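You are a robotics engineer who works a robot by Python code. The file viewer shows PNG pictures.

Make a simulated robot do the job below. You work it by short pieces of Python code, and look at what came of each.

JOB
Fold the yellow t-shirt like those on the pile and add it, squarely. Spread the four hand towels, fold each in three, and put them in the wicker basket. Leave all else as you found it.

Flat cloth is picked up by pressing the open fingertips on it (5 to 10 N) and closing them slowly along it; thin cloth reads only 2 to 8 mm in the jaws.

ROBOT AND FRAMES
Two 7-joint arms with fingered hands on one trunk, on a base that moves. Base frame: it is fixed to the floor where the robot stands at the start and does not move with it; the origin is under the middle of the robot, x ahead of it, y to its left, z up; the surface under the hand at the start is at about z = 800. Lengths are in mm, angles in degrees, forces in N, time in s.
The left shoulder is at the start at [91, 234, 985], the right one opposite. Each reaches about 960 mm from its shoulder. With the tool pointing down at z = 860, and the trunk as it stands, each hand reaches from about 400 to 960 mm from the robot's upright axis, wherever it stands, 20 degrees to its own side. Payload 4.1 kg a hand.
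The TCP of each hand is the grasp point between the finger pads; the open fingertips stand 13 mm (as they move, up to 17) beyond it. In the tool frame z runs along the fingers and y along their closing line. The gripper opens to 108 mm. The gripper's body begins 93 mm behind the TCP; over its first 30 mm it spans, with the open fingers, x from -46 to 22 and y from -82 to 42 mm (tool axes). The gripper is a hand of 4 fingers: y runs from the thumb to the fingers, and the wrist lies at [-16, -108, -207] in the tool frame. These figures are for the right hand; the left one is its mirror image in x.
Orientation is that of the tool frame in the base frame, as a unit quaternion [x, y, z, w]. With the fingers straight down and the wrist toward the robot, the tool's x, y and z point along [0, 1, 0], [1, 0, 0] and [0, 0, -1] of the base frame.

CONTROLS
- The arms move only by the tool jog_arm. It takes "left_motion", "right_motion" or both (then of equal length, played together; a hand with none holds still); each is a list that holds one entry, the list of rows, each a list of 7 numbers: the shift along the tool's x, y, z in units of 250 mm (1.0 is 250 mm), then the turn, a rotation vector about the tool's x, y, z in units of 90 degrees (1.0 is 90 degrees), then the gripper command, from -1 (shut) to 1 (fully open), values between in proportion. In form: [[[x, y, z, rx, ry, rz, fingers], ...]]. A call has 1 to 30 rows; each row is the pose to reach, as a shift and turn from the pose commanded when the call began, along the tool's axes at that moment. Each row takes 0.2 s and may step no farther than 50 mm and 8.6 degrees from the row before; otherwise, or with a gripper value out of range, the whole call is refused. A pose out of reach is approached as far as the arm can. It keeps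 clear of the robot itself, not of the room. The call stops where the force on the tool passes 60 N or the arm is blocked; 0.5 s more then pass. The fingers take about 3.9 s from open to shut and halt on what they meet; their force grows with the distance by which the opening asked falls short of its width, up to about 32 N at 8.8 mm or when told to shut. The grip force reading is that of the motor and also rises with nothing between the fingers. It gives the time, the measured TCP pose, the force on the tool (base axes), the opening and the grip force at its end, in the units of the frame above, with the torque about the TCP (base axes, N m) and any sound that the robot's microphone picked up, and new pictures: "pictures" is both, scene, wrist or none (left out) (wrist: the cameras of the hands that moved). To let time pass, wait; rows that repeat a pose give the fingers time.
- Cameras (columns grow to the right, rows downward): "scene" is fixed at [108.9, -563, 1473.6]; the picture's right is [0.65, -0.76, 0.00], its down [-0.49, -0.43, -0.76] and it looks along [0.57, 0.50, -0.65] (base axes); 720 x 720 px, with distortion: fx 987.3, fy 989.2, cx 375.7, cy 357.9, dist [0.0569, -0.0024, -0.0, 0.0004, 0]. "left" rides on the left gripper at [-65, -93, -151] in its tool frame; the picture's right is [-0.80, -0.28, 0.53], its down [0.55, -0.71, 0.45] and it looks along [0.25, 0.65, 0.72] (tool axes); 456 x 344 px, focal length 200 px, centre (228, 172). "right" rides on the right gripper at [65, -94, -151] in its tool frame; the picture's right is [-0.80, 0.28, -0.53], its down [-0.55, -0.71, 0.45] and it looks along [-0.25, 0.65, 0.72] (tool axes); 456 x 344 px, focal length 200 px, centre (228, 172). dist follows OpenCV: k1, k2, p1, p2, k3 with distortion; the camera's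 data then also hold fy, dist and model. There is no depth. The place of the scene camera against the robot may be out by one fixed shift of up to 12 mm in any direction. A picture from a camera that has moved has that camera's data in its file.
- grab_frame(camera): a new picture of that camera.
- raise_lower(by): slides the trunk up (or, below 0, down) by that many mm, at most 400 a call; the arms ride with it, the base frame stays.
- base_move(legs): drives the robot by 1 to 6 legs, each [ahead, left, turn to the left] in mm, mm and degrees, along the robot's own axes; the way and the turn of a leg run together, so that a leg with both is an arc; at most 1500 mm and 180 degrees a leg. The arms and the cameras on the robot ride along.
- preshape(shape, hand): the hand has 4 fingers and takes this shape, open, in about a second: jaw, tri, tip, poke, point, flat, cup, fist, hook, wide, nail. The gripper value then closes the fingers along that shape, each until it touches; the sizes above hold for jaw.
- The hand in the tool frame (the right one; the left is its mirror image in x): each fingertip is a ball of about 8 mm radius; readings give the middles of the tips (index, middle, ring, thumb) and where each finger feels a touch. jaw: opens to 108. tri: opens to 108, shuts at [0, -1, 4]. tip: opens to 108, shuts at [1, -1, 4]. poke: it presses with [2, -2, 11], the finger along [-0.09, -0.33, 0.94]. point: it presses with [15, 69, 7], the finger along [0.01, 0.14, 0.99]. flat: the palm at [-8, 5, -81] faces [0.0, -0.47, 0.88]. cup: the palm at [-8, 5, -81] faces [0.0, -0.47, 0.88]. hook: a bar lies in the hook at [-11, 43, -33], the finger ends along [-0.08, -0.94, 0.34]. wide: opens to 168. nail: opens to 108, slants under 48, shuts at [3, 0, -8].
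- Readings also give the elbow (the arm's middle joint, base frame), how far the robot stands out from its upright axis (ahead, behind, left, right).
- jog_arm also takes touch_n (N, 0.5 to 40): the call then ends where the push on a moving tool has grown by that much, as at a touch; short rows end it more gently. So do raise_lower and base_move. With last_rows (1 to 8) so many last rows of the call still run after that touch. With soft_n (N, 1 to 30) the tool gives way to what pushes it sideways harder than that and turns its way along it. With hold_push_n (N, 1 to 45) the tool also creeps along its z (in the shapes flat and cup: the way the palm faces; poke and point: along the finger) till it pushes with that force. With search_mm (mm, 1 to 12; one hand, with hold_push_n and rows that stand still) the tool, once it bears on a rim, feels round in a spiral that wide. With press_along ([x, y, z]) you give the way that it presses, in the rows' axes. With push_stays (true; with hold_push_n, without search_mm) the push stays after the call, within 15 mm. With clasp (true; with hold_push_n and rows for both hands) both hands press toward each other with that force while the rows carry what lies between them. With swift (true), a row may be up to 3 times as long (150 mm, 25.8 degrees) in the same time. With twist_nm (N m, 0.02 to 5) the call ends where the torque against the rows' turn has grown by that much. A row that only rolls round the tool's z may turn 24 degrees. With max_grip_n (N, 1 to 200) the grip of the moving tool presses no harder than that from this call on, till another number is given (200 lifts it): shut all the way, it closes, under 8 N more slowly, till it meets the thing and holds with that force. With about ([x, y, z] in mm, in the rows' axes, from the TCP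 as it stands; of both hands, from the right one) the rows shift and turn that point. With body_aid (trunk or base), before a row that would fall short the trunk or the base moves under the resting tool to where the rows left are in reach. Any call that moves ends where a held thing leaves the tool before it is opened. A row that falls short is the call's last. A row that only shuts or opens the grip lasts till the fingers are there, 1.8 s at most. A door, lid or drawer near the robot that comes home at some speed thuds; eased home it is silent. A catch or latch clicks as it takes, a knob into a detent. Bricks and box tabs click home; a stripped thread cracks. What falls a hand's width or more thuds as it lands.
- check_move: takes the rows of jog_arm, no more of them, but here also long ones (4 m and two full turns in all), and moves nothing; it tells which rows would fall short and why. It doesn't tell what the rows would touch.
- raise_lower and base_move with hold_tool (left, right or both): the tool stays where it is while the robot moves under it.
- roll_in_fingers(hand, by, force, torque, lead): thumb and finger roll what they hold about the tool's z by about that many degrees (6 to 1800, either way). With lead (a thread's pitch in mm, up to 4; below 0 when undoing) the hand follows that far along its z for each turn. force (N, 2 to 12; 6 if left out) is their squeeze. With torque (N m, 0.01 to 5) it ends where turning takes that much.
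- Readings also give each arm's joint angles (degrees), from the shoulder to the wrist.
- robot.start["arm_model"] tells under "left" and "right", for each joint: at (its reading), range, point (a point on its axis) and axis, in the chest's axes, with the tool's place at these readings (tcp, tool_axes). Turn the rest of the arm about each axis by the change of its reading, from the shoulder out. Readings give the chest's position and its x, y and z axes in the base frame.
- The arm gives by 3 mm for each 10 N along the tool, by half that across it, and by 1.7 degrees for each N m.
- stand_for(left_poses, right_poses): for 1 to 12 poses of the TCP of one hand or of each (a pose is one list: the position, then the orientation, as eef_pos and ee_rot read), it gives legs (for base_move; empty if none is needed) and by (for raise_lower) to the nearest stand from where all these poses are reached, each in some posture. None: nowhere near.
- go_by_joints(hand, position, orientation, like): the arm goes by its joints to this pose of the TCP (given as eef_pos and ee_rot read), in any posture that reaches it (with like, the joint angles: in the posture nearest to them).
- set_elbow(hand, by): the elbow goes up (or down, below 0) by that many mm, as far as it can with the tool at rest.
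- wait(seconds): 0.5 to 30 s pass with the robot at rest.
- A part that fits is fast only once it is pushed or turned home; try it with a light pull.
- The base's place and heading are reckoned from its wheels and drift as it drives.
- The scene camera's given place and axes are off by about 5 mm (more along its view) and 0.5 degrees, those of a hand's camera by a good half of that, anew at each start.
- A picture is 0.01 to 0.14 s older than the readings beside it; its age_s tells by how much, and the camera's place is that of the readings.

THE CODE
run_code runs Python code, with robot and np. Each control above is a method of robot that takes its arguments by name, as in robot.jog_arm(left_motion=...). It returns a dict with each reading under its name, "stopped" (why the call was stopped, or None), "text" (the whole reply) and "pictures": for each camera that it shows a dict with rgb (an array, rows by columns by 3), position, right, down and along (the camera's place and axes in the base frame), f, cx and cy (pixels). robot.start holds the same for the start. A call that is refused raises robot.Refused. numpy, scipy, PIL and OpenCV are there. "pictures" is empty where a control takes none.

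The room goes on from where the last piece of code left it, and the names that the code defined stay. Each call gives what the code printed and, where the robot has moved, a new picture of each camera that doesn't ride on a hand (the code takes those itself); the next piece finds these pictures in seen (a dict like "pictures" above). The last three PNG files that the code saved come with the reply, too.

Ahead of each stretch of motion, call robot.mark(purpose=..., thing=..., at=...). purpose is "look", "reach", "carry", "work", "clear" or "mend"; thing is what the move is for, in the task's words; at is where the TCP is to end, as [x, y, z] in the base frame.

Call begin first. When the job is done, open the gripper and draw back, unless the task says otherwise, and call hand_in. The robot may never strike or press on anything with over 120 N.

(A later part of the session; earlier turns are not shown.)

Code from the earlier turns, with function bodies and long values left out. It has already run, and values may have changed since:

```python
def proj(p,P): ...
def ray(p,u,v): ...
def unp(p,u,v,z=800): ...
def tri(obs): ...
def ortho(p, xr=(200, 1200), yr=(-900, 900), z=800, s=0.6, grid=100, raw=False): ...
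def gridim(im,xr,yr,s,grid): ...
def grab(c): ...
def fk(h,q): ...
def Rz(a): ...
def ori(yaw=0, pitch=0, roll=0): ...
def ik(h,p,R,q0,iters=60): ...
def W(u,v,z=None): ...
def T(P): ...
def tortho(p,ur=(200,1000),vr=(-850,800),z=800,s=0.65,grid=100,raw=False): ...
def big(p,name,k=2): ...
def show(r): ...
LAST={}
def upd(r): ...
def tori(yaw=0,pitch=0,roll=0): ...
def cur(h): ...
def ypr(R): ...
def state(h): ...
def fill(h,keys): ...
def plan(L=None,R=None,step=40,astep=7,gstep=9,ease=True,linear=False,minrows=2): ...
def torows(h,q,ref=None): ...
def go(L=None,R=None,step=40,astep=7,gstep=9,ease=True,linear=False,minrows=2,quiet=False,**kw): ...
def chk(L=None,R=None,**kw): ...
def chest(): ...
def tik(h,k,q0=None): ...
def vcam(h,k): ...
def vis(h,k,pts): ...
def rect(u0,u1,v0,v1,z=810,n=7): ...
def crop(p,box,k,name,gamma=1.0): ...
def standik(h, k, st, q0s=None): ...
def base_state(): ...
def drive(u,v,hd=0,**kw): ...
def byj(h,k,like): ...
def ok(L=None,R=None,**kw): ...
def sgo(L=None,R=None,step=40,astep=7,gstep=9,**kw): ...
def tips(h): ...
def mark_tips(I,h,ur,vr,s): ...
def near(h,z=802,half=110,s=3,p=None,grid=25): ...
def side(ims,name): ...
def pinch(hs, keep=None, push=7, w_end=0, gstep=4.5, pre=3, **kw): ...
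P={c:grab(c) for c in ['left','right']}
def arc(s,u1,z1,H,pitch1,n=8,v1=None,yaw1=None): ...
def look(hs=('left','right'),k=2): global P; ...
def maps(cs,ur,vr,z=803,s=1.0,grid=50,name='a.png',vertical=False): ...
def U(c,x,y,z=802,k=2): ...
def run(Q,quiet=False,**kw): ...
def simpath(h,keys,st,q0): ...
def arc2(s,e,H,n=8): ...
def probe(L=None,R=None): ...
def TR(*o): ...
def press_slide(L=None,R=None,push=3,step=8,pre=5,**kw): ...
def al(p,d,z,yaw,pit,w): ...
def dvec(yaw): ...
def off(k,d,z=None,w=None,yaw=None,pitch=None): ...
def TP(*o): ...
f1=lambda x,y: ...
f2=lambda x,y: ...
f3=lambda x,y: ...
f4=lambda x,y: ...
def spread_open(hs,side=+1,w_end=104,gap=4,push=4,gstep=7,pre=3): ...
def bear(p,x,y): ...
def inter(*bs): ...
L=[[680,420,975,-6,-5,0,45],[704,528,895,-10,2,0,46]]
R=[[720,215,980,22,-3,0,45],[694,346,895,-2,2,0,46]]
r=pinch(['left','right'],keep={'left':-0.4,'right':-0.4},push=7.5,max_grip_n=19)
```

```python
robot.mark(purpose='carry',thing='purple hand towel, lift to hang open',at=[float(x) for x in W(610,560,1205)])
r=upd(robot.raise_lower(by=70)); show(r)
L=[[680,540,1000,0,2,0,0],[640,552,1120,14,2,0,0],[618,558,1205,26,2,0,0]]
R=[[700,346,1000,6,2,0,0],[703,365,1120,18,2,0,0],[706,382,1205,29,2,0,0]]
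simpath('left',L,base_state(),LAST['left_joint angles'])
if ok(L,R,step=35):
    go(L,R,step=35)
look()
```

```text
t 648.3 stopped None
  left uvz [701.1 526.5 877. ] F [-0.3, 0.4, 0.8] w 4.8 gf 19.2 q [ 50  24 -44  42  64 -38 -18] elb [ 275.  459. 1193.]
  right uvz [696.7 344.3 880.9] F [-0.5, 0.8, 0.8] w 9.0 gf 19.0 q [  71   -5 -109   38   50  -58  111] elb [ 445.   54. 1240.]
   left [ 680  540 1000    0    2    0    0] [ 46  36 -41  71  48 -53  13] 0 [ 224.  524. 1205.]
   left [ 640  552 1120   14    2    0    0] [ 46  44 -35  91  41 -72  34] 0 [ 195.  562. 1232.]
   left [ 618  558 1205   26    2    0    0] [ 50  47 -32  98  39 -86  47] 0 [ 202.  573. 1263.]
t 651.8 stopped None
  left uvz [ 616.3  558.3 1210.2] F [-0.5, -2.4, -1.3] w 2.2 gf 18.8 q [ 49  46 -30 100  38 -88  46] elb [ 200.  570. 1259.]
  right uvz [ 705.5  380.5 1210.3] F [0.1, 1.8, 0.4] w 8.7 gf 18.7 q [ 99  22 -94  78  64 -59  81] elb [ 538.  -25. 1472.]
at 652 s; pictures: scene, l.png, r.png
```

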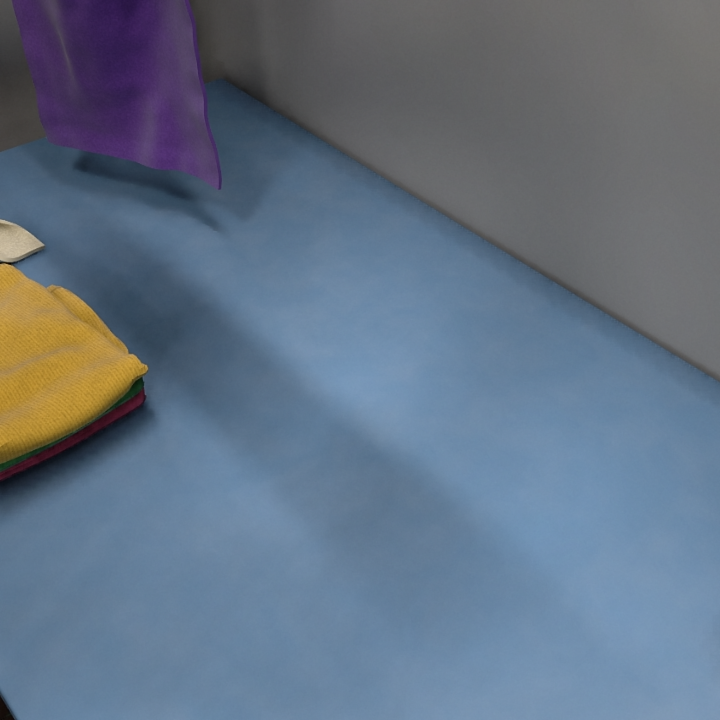

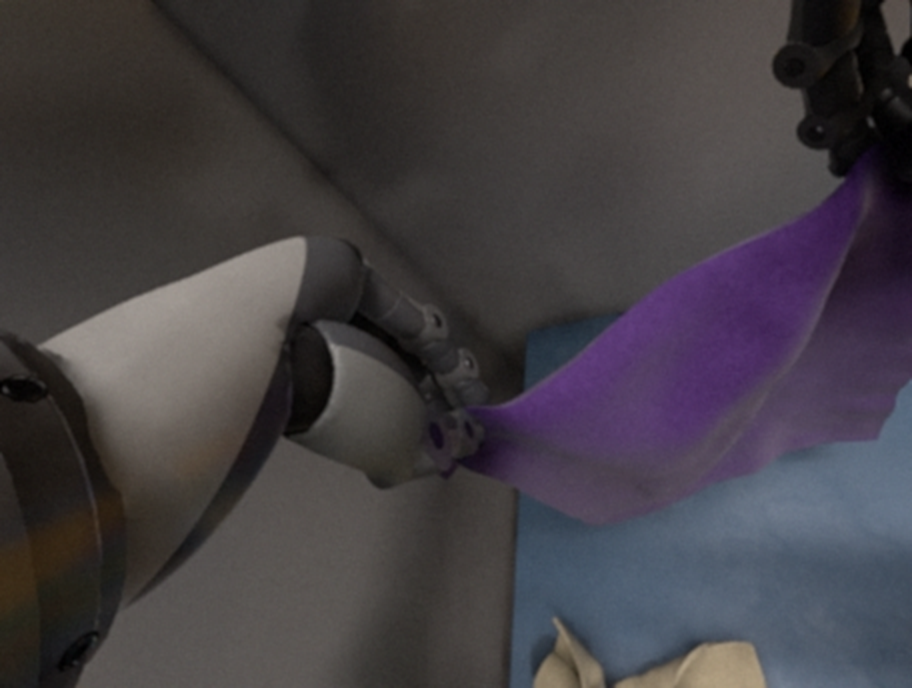

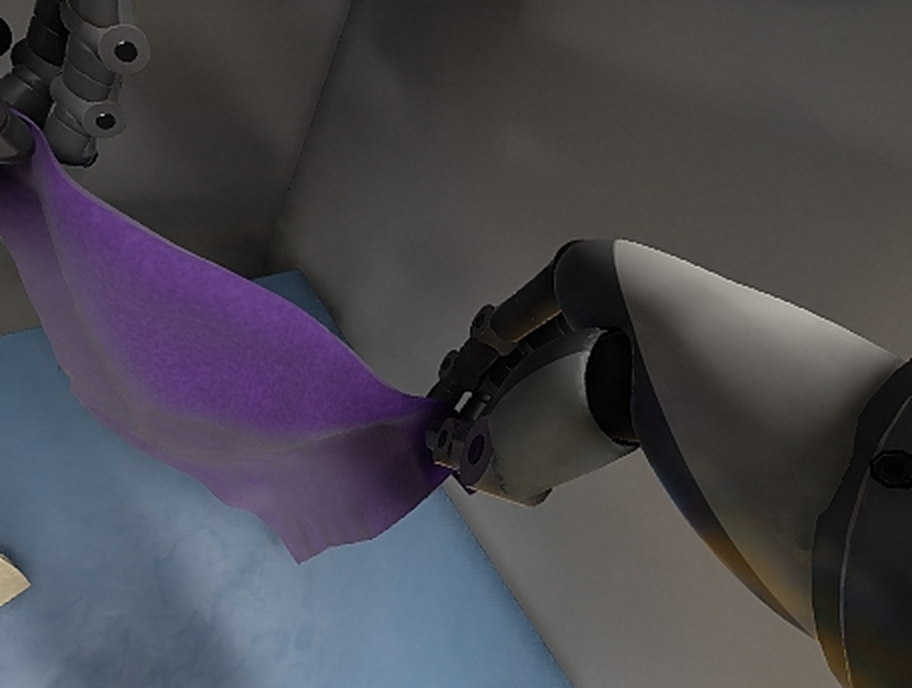

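```python
robot.mark(purpose='carry',thing='purple hand towel, to the free table',at=[float(x) for x in W(855,-100,1205)])
r=drive(72,-299,-8)
print(state('left').round(),state('right').round())
look()
```

```text
t 654.6 stopped None
  left uvz [ 856.4 -105.  1209.8] F [-0.1, -2.2, -0.2] w 2.2 gf 19.1 q [ 50  46 -30 100  38 -89  46] elb [ 499.  108. 1259.]
  right uvz [ 848.  -302.9 1210. ] F [-1.2, 1.0, 1.2] w 8.7 gf 19.2 q [ 99  22 -94  78  64 -59  81] elb [ 505. -576. 1472.]
base [  66.8 -293.8   -8.5 1393.9]
[ 856. -105. 1210.   -3.    2.   -0.    0.] [ 848. -303. 1210.   -0.    2.   -0.    0.]
at 655 s; pictures: scene, l.png, r.png
```

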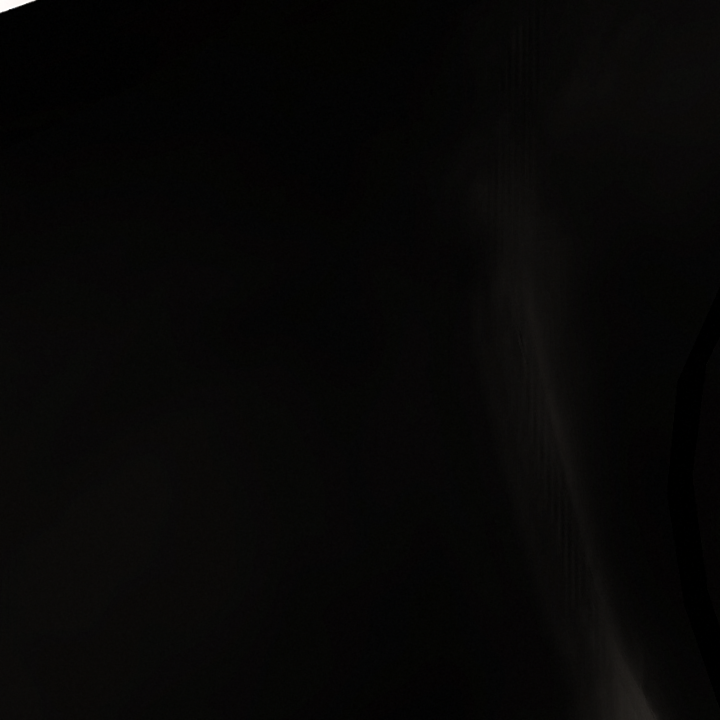

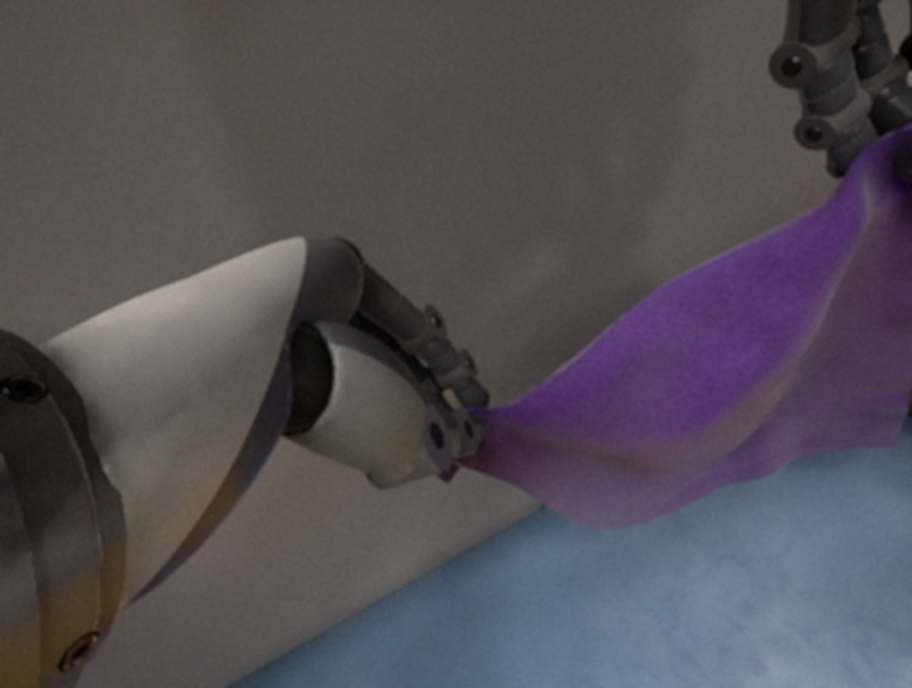

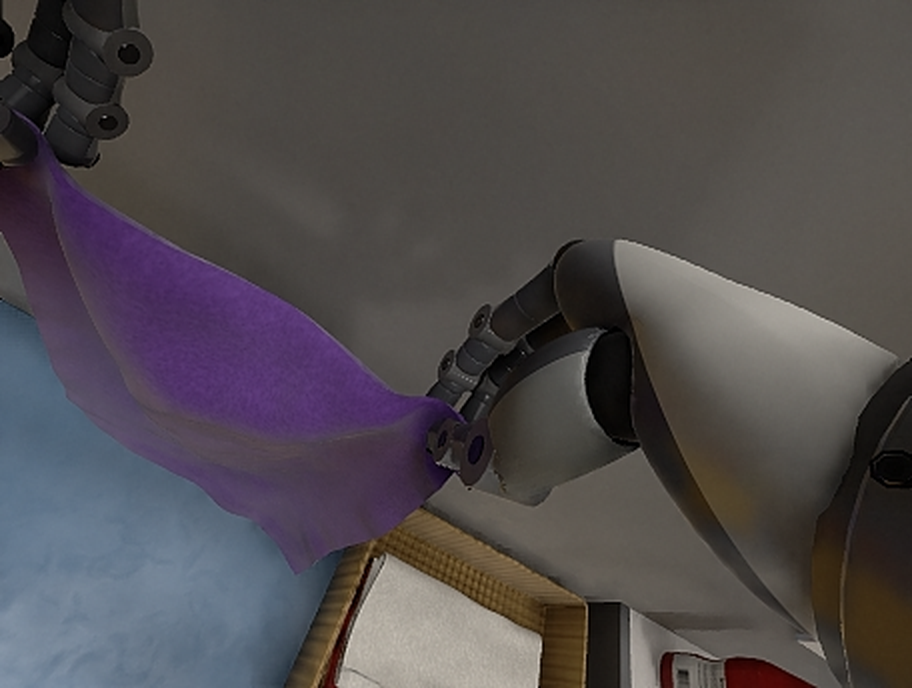

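```python
print(TR(('left',898,445),('right',301,574)),TR(('left',600,527),('right',68,400)))
robot.mark(purpose='work',thing='purple hand towel, spread on the table',at=[float(x) for x in W(450,-95,830)])
path=[(856,1178),(830,1150),(778,1115),(598,965),(490,862)]
L=[[u,-94,z,-2,2,0,0] for u,z in path]; R=[[u,-303,z,2,2,0,0] for u,z in path]
if ok(L,R,step=30):
    go(L,R,step=30)
look()
maps(['left','right'],(330,900),(-400,20),z=803,s=1.5,grid=50,name='a.png')
```

```text
(array([ 825., -351.,  835.]), array([1.7, 1.7])) (array([859., -86., 924.]), array([2.3, 2.3]))
t 659.0 stopped None
  left uvz [489.2 -93.9 862.3] F [0.0, -3.1, 0.4] w 2.2 gf 19.3 q [-12  42 -45 123 -18 -64  68] elb [ 150.  175. 1097.]
  right uvz [ 489.9 -302.7  861.3] F [-0.1, 2.6, 0.8] w 8.4 gf 18.4 q [  61   18 -119  110    6  -82  127] elb [ 444. -623. 1209.]
at 659 s; pictures: scene, l.png, r.png, a.png
```

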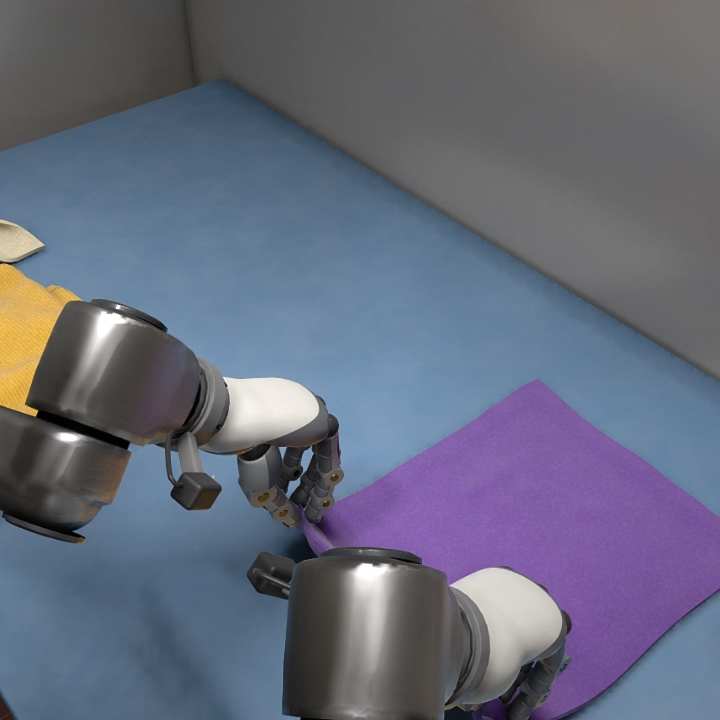

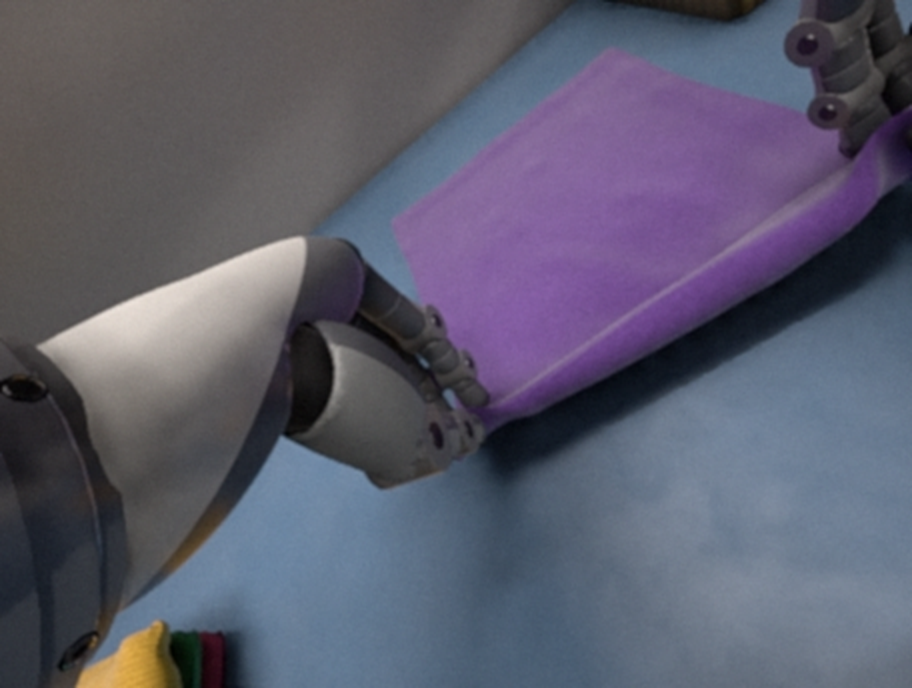

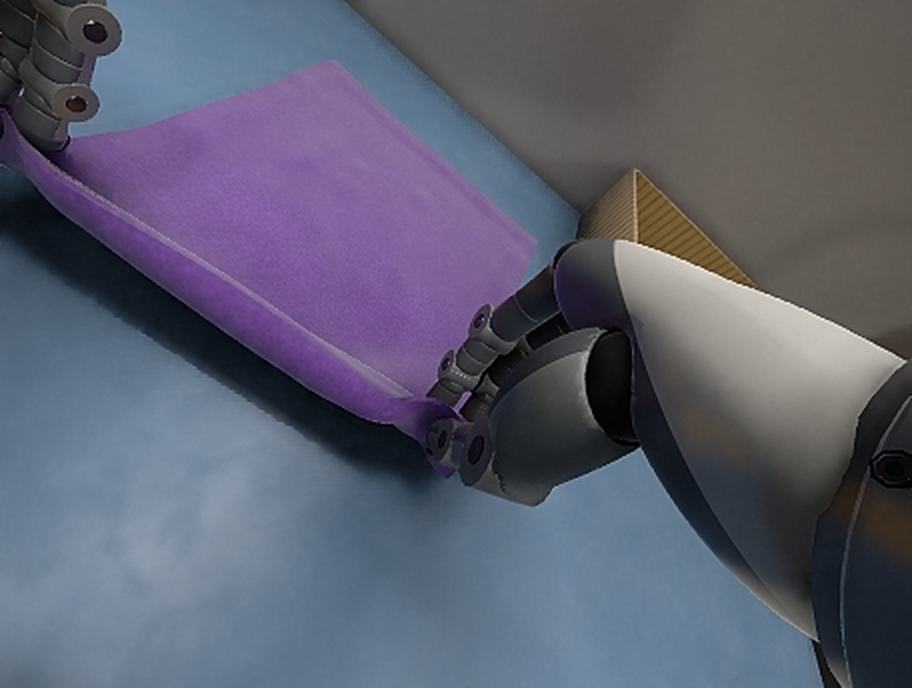

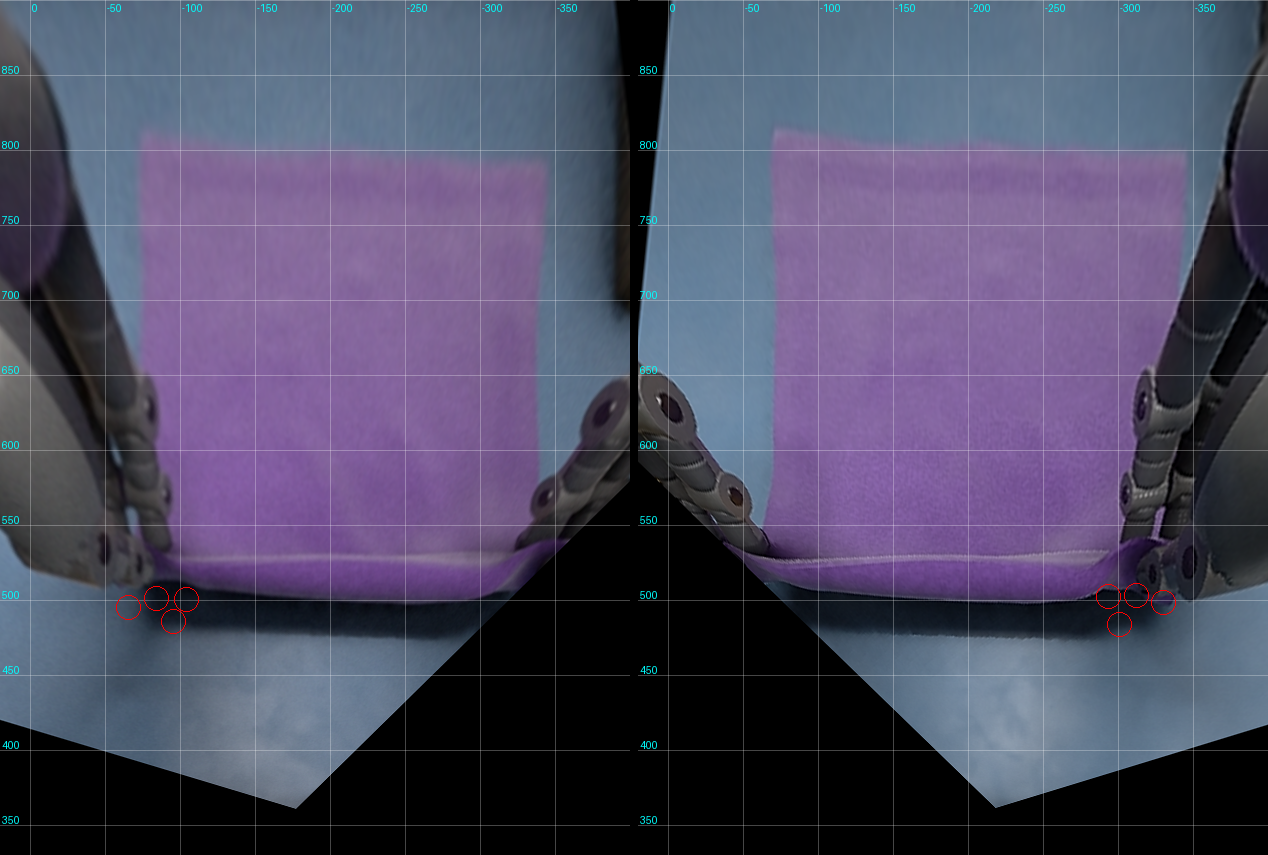

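```python
L=[[460,-95,840,-2,12,0,0],[440,-95,830,-2,18,0,0]]
R=[[472,-304,840,2,12,0,0],[458,-304,830,2,18,0,0]]
if ok(L,R,step=20):
    go(L,R,step=20)
    robot.mark(purpose='clear',thing='purple hand towel',at=[float(x) for x in W(400,-95,850)])
    L=[[425,-95,833,-2,10,0,30],[395,-95,838,-2,2,0,44]]
    R=[[443,-304,833,2,10,0,30],[405,-304,838,2,2,0,44]]
    print(ok(L,R,step=12,gstep=6))
look()
```

```text
t 660.3 stopped None
  left uvz [440.4 -95.2 830. ] F [1.7, -2.8, 0.0] w 2.2 gf 19.0 q [-28  34 -41 110 -56 -43  87] elb [  43.  143. 1098.]
  right uvz [ 457.7 -304.   831.1] F [-0.5, 2.6, 1.8] w 7.6 gf 18.8 q [  52   13 -128  102  -13  -95  133] elb [ 403. -604. 1149.]
True
at 660 s; pictures: scene, l.png, r.png
```

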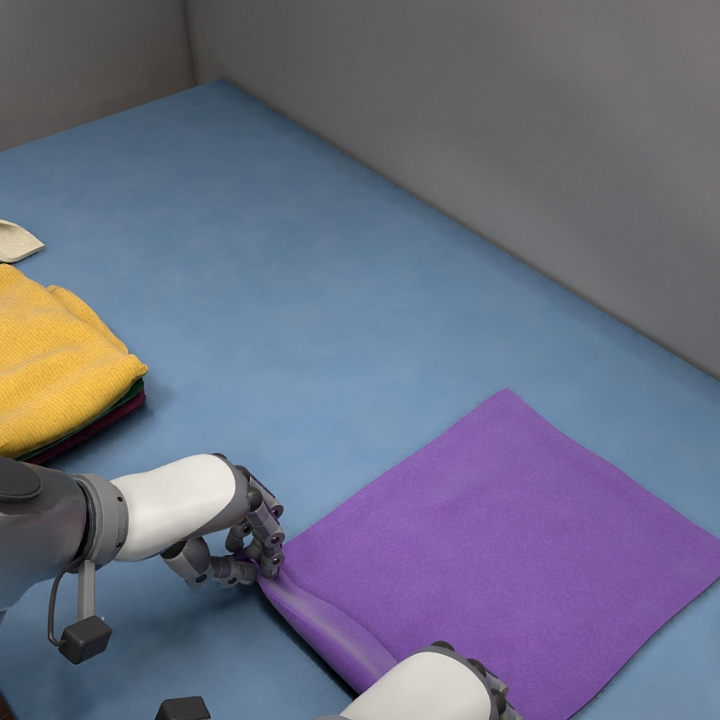

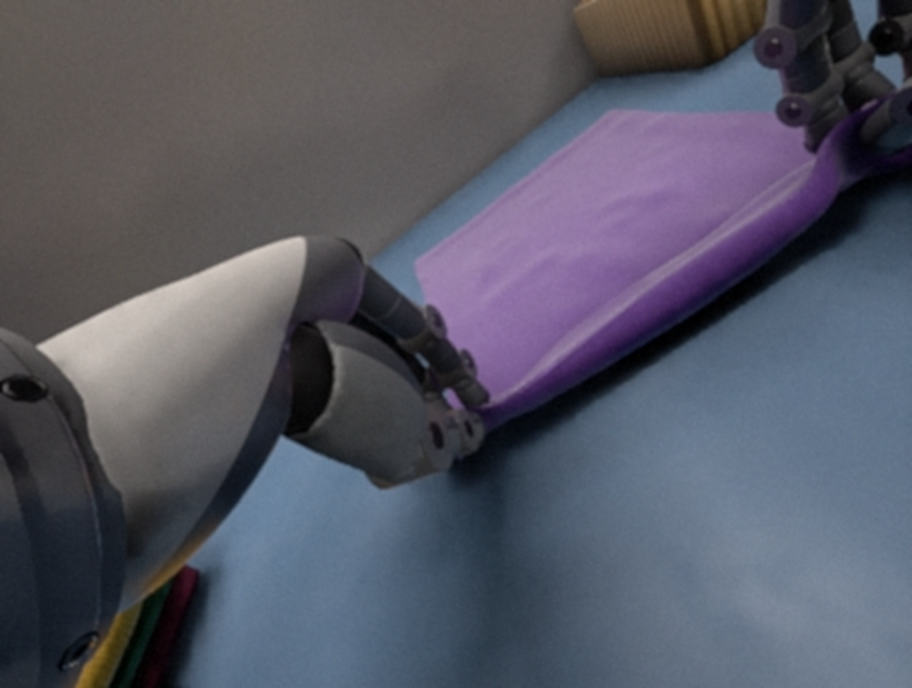

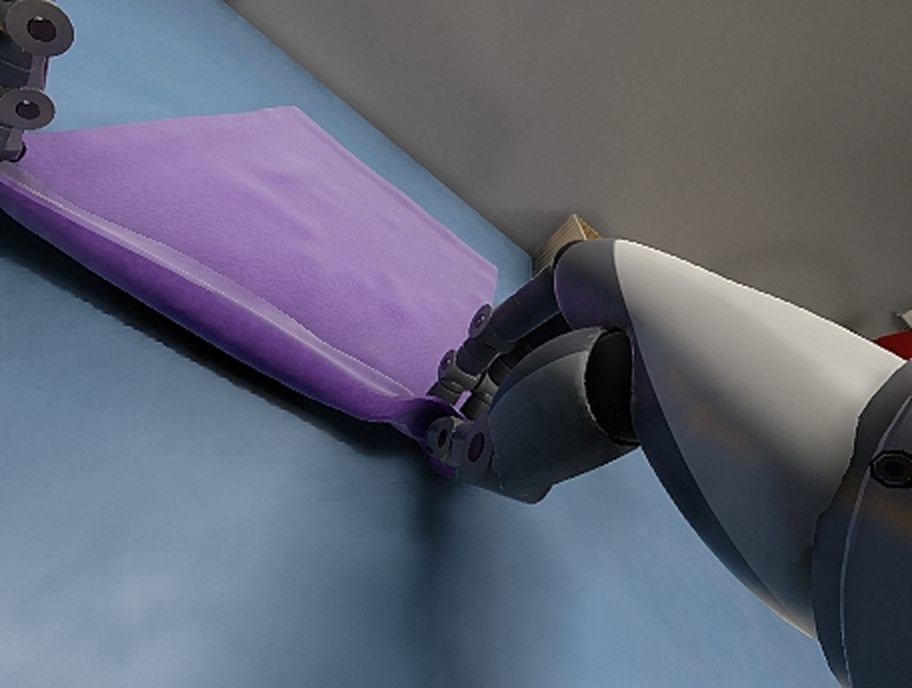

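```python
robot.mark(purpose='work',thing='purple hand towel, brush the near hem flat',at=[float(x) for x in W(352,-95,832)])
L=[[431,-95,830,-2,9,0,18],[415,-96,828,-2,-3,0,34],[388,-97,826,-2,-11,0,44],[356,-97,832,-2,-11,0,44],[356,-97,862,-2,-6,0,44]]
R=[[451,-304,830,2,9,0,20],[433,-303,828,2,-3,0,34],[396,-303,826,2,-11,0,44],[358,-303,832,2,-11,0,44],[358,-303,862,2,-6,0,44]]
if ok(L,R,step=14,gstep=6):
    go(L,R,step=14,gstep=6)
look()
maps(['left','right'],(300,850),(-400,20),z=803,s=1.5,grid=50,name='a.png')
```

```text
t 664.6 stopped None
  left uvz [356.6 -96.2 860.8] F [-0.4, -0.1, 0.3] w 41.7 gf 0.0 q [-26  42 -50 131 -24 -69  67] elb [  61.  181. 1121.]
  right uvz [ 358.9 -303.9  860.3] F [-0.9, 0.0, 0.3] w 42.6 gf 0.1 q [  53   16 -122  122    6  -95  128] elb [ 410. -621. 1162.]
at 665 s; pictures: scene, l.png, r.png, a.png
```

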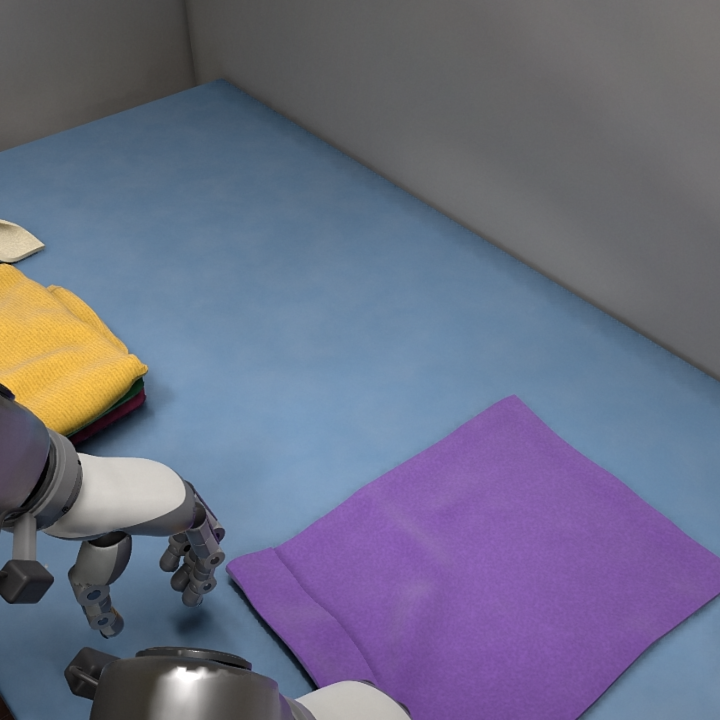

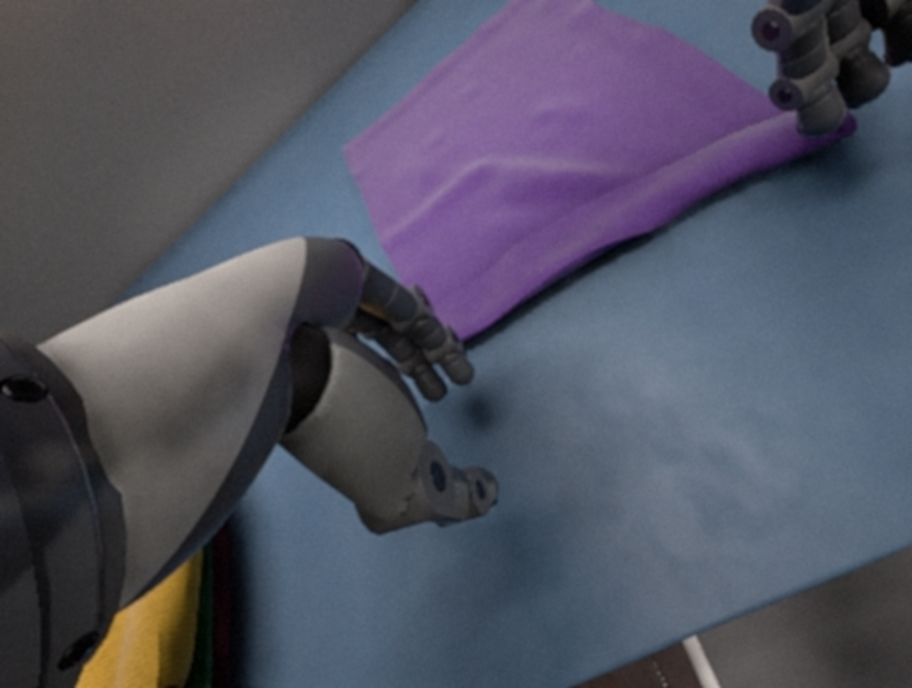

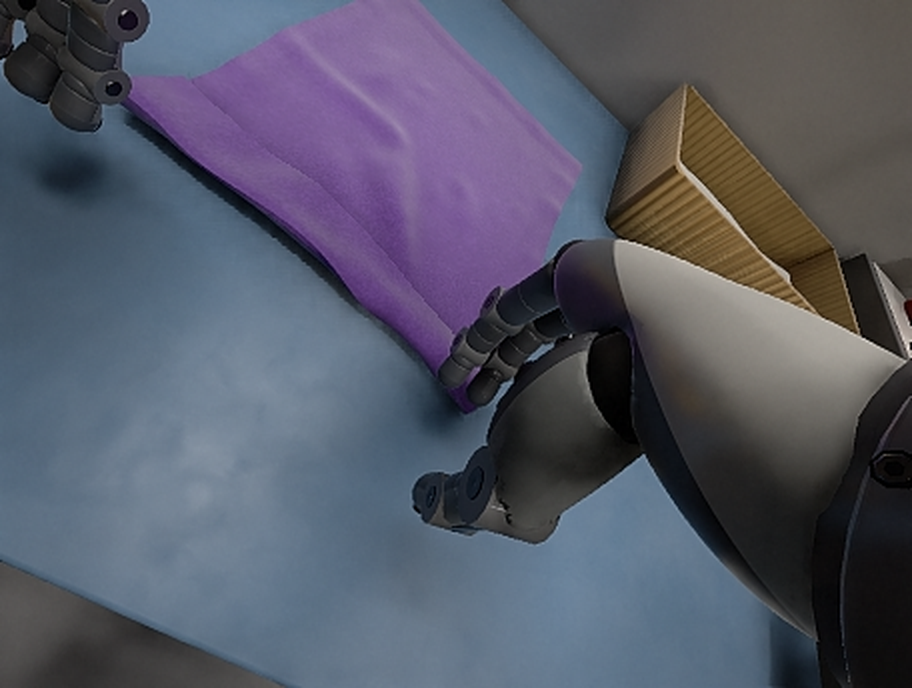

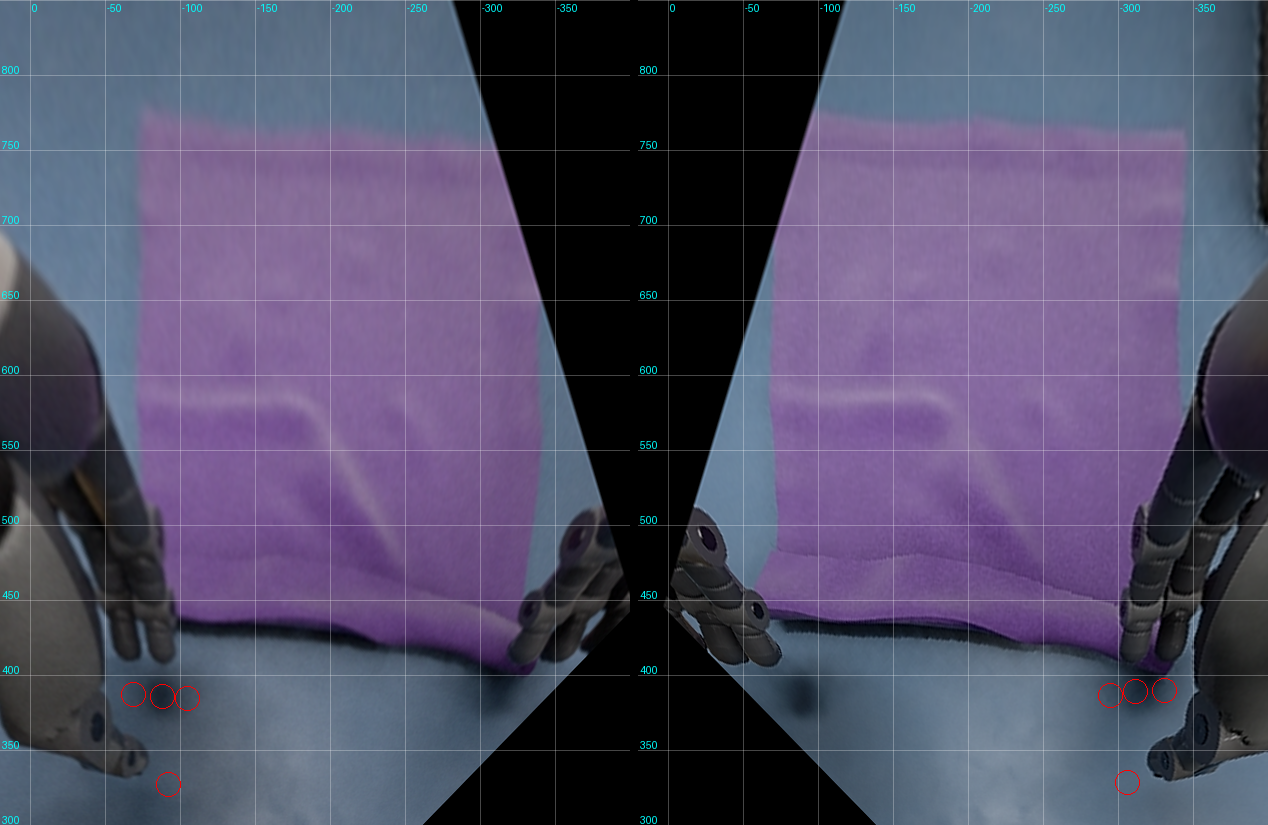

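```python
robot.mark(purpose='work',thing='purple hand towel, brush the near hem flat',at=[float(x) for x in W(352,-105,826)])
L=[[420,-103,868,-2,-10,0,44],[464,-108,850,-2,-12,0,44],[468,-108,824,-2,-12,0,44]]
R=[[405,-298,868,2,-10,0,44],[436,-294,850,2,-12,0,44],[440,-294,824,2,-12,0,44]]
sgo(L,R,step=25)
L=[[430,-108,824,-2,-12,0,44],[395,-108,826,-2,-12,0,44],[358,-108,826,-2,-12,0,44]]
R=[[405,-294,824,2,-12,0,44],[372,-294,826,2,-12,0,44],[340,-294,826,2,-12,0,44]]
sgo(L,R,step=12)
look()
maps(['left','right'],(300,850),(-400,20),z=803,s=1.5,grid=50,name='a.png')
```

```text
t 666.5 stopped None
  left uvz [ 468.  -109.3  824.3] F [-0.5, -0.8, 2.5] w 41.7 gf 0.1 q [ -8  38 -46 120  -3 -73  61] elb [ 175.  156. 1080.]
  right uvz [ 440.  -293.2  824.5] F [0.2, -0.1, -0.5] w 42.6 gf 0.0 q [  57   17 -116  109   17  -77  121] elb [ 429. -620. 1185.]
t 669.2 stopped None
  left uvz [ 358.2 -108.1  826. ] F [-0.1, -1.7, 1.4] w 41.7 gf 0.2 q [-22  39 -50 127 -17 -71  65] elb [  81.  166. 1101.]
  right uvz [ 340.1 -294.2  825.4] F [0.4, 1.0, 0.4] w 42.6 gf 0.0 q [  50   15 -122  117    9  -89  127] elb [ 396. -616. 1145.]
at 669 s; pictures: scene, l.png, r.png, a.png
```

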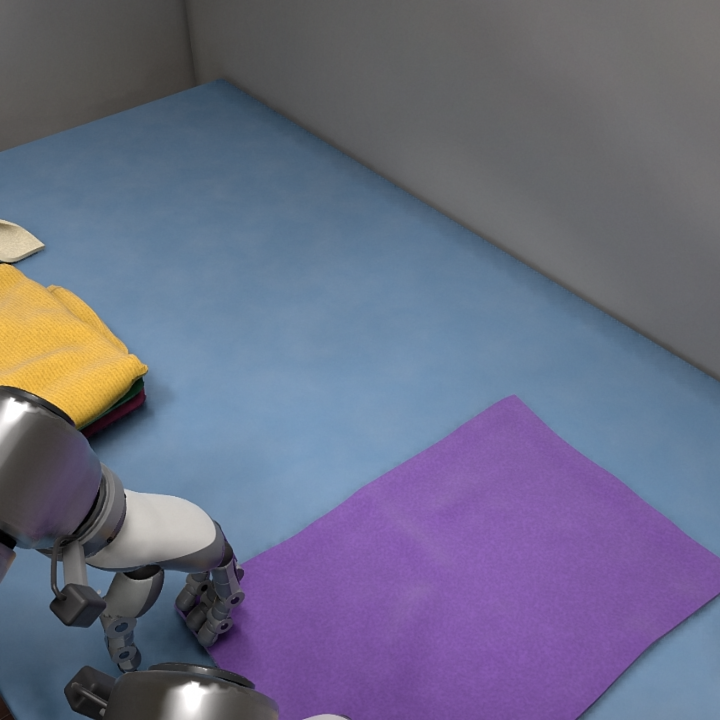

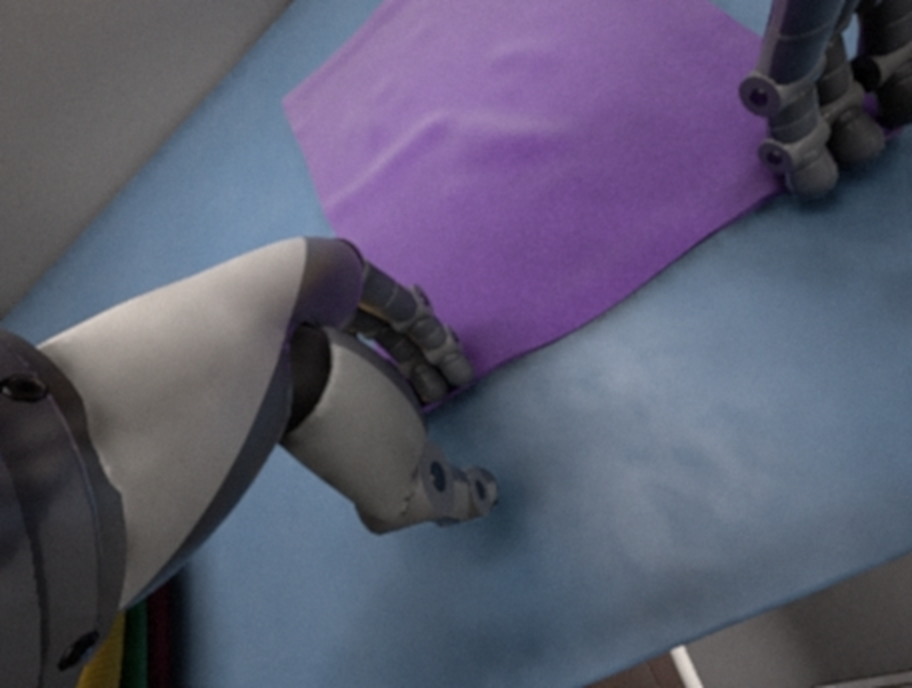

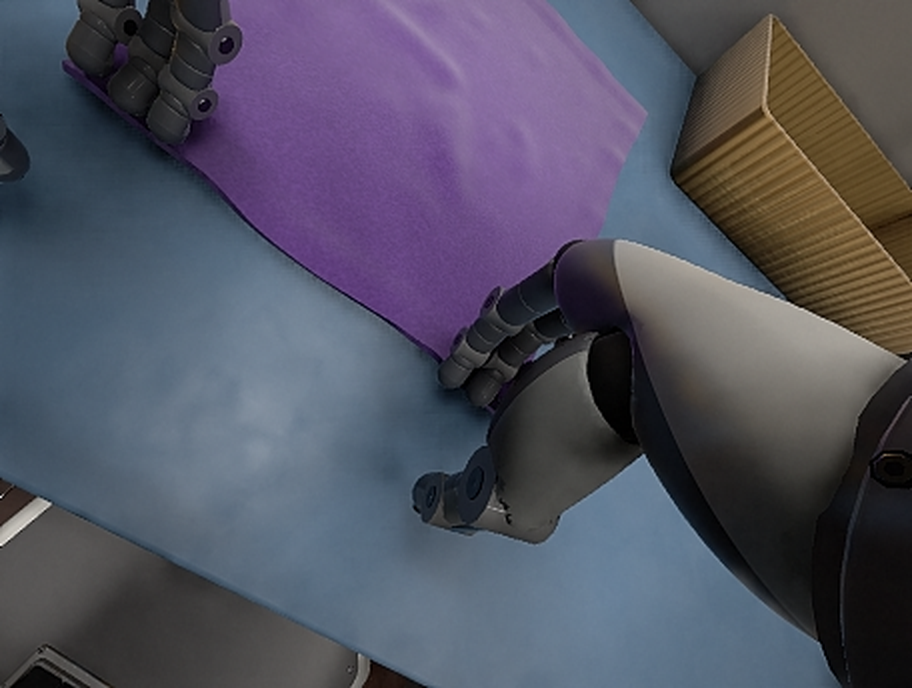

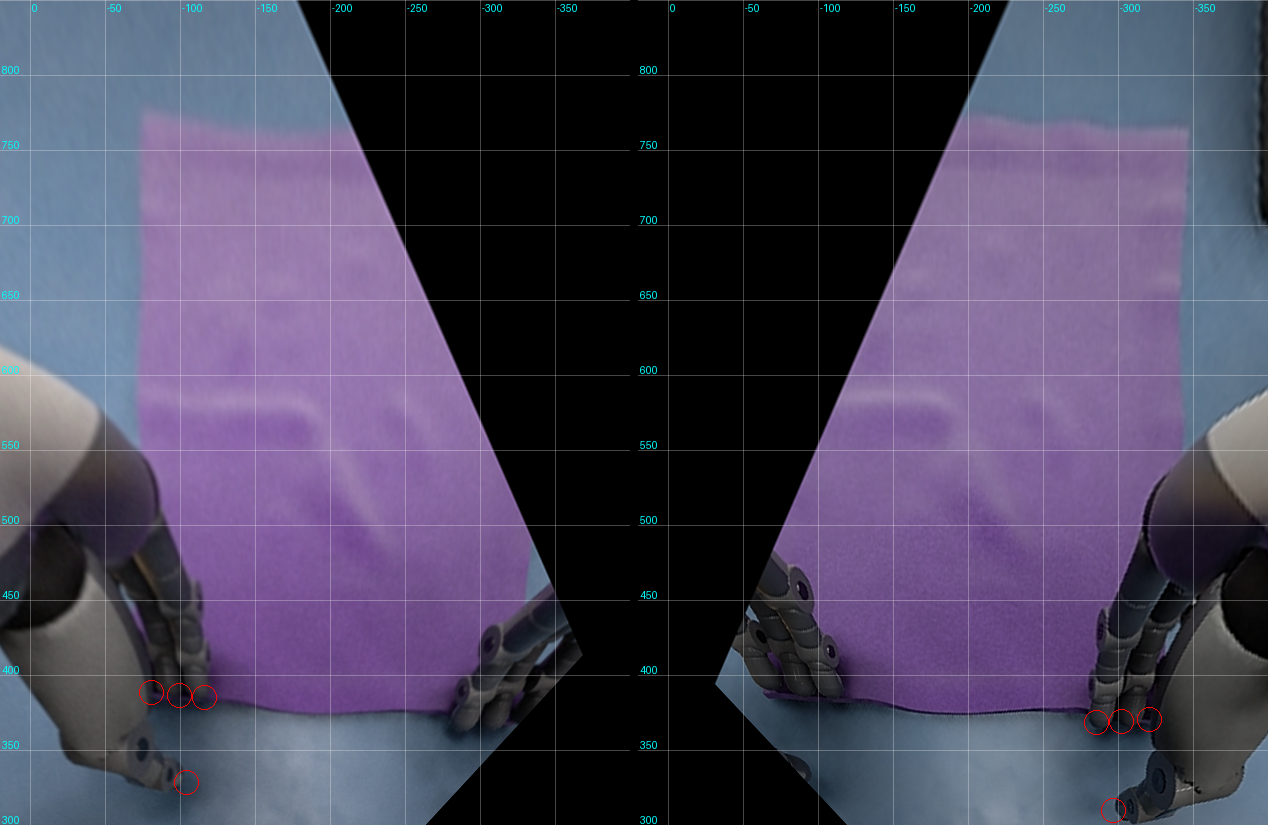

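```python
robot.mark(purpose='reach',thing='purple hand towel, near corners',at=[float(x) for x in W(421,-94,817)])
L=[[362,-105,848,-2,-8,0,46],[400,-97,856,-2,-1,0,46],[421,-94,842,-2,2,0,46]]
R=[[344,-296,848,0,-8,0,46],[386,-302,856,-2,-1,0,46],[409,-305,842,-2,2,0,46]]
sgo(L,R,step=25)
look()
maps(['left','right'],(320,560),(-380,-20),z=803,s=2,grid=25,name='a.png')
```

```text
t 670.6 stopped None
  left uvz [421.1 -93.6 841.6] F [-1.1, -0.5, 0.7] w 45.4 gf 0.1 q [-22  40 -47 123 -27 -60  70] elb [  86.  171. 1105.]
  right uvz [ 409.1 -304.8  842.9] F [-0.7, 1.1, 1.3] w 44.2 gf 0.0 q [  53   15 -123  114    1  -94  131] elb [ 408. -615. 1158.]
at 671 s; pictures: scene, l.png, r.png, a.png
```

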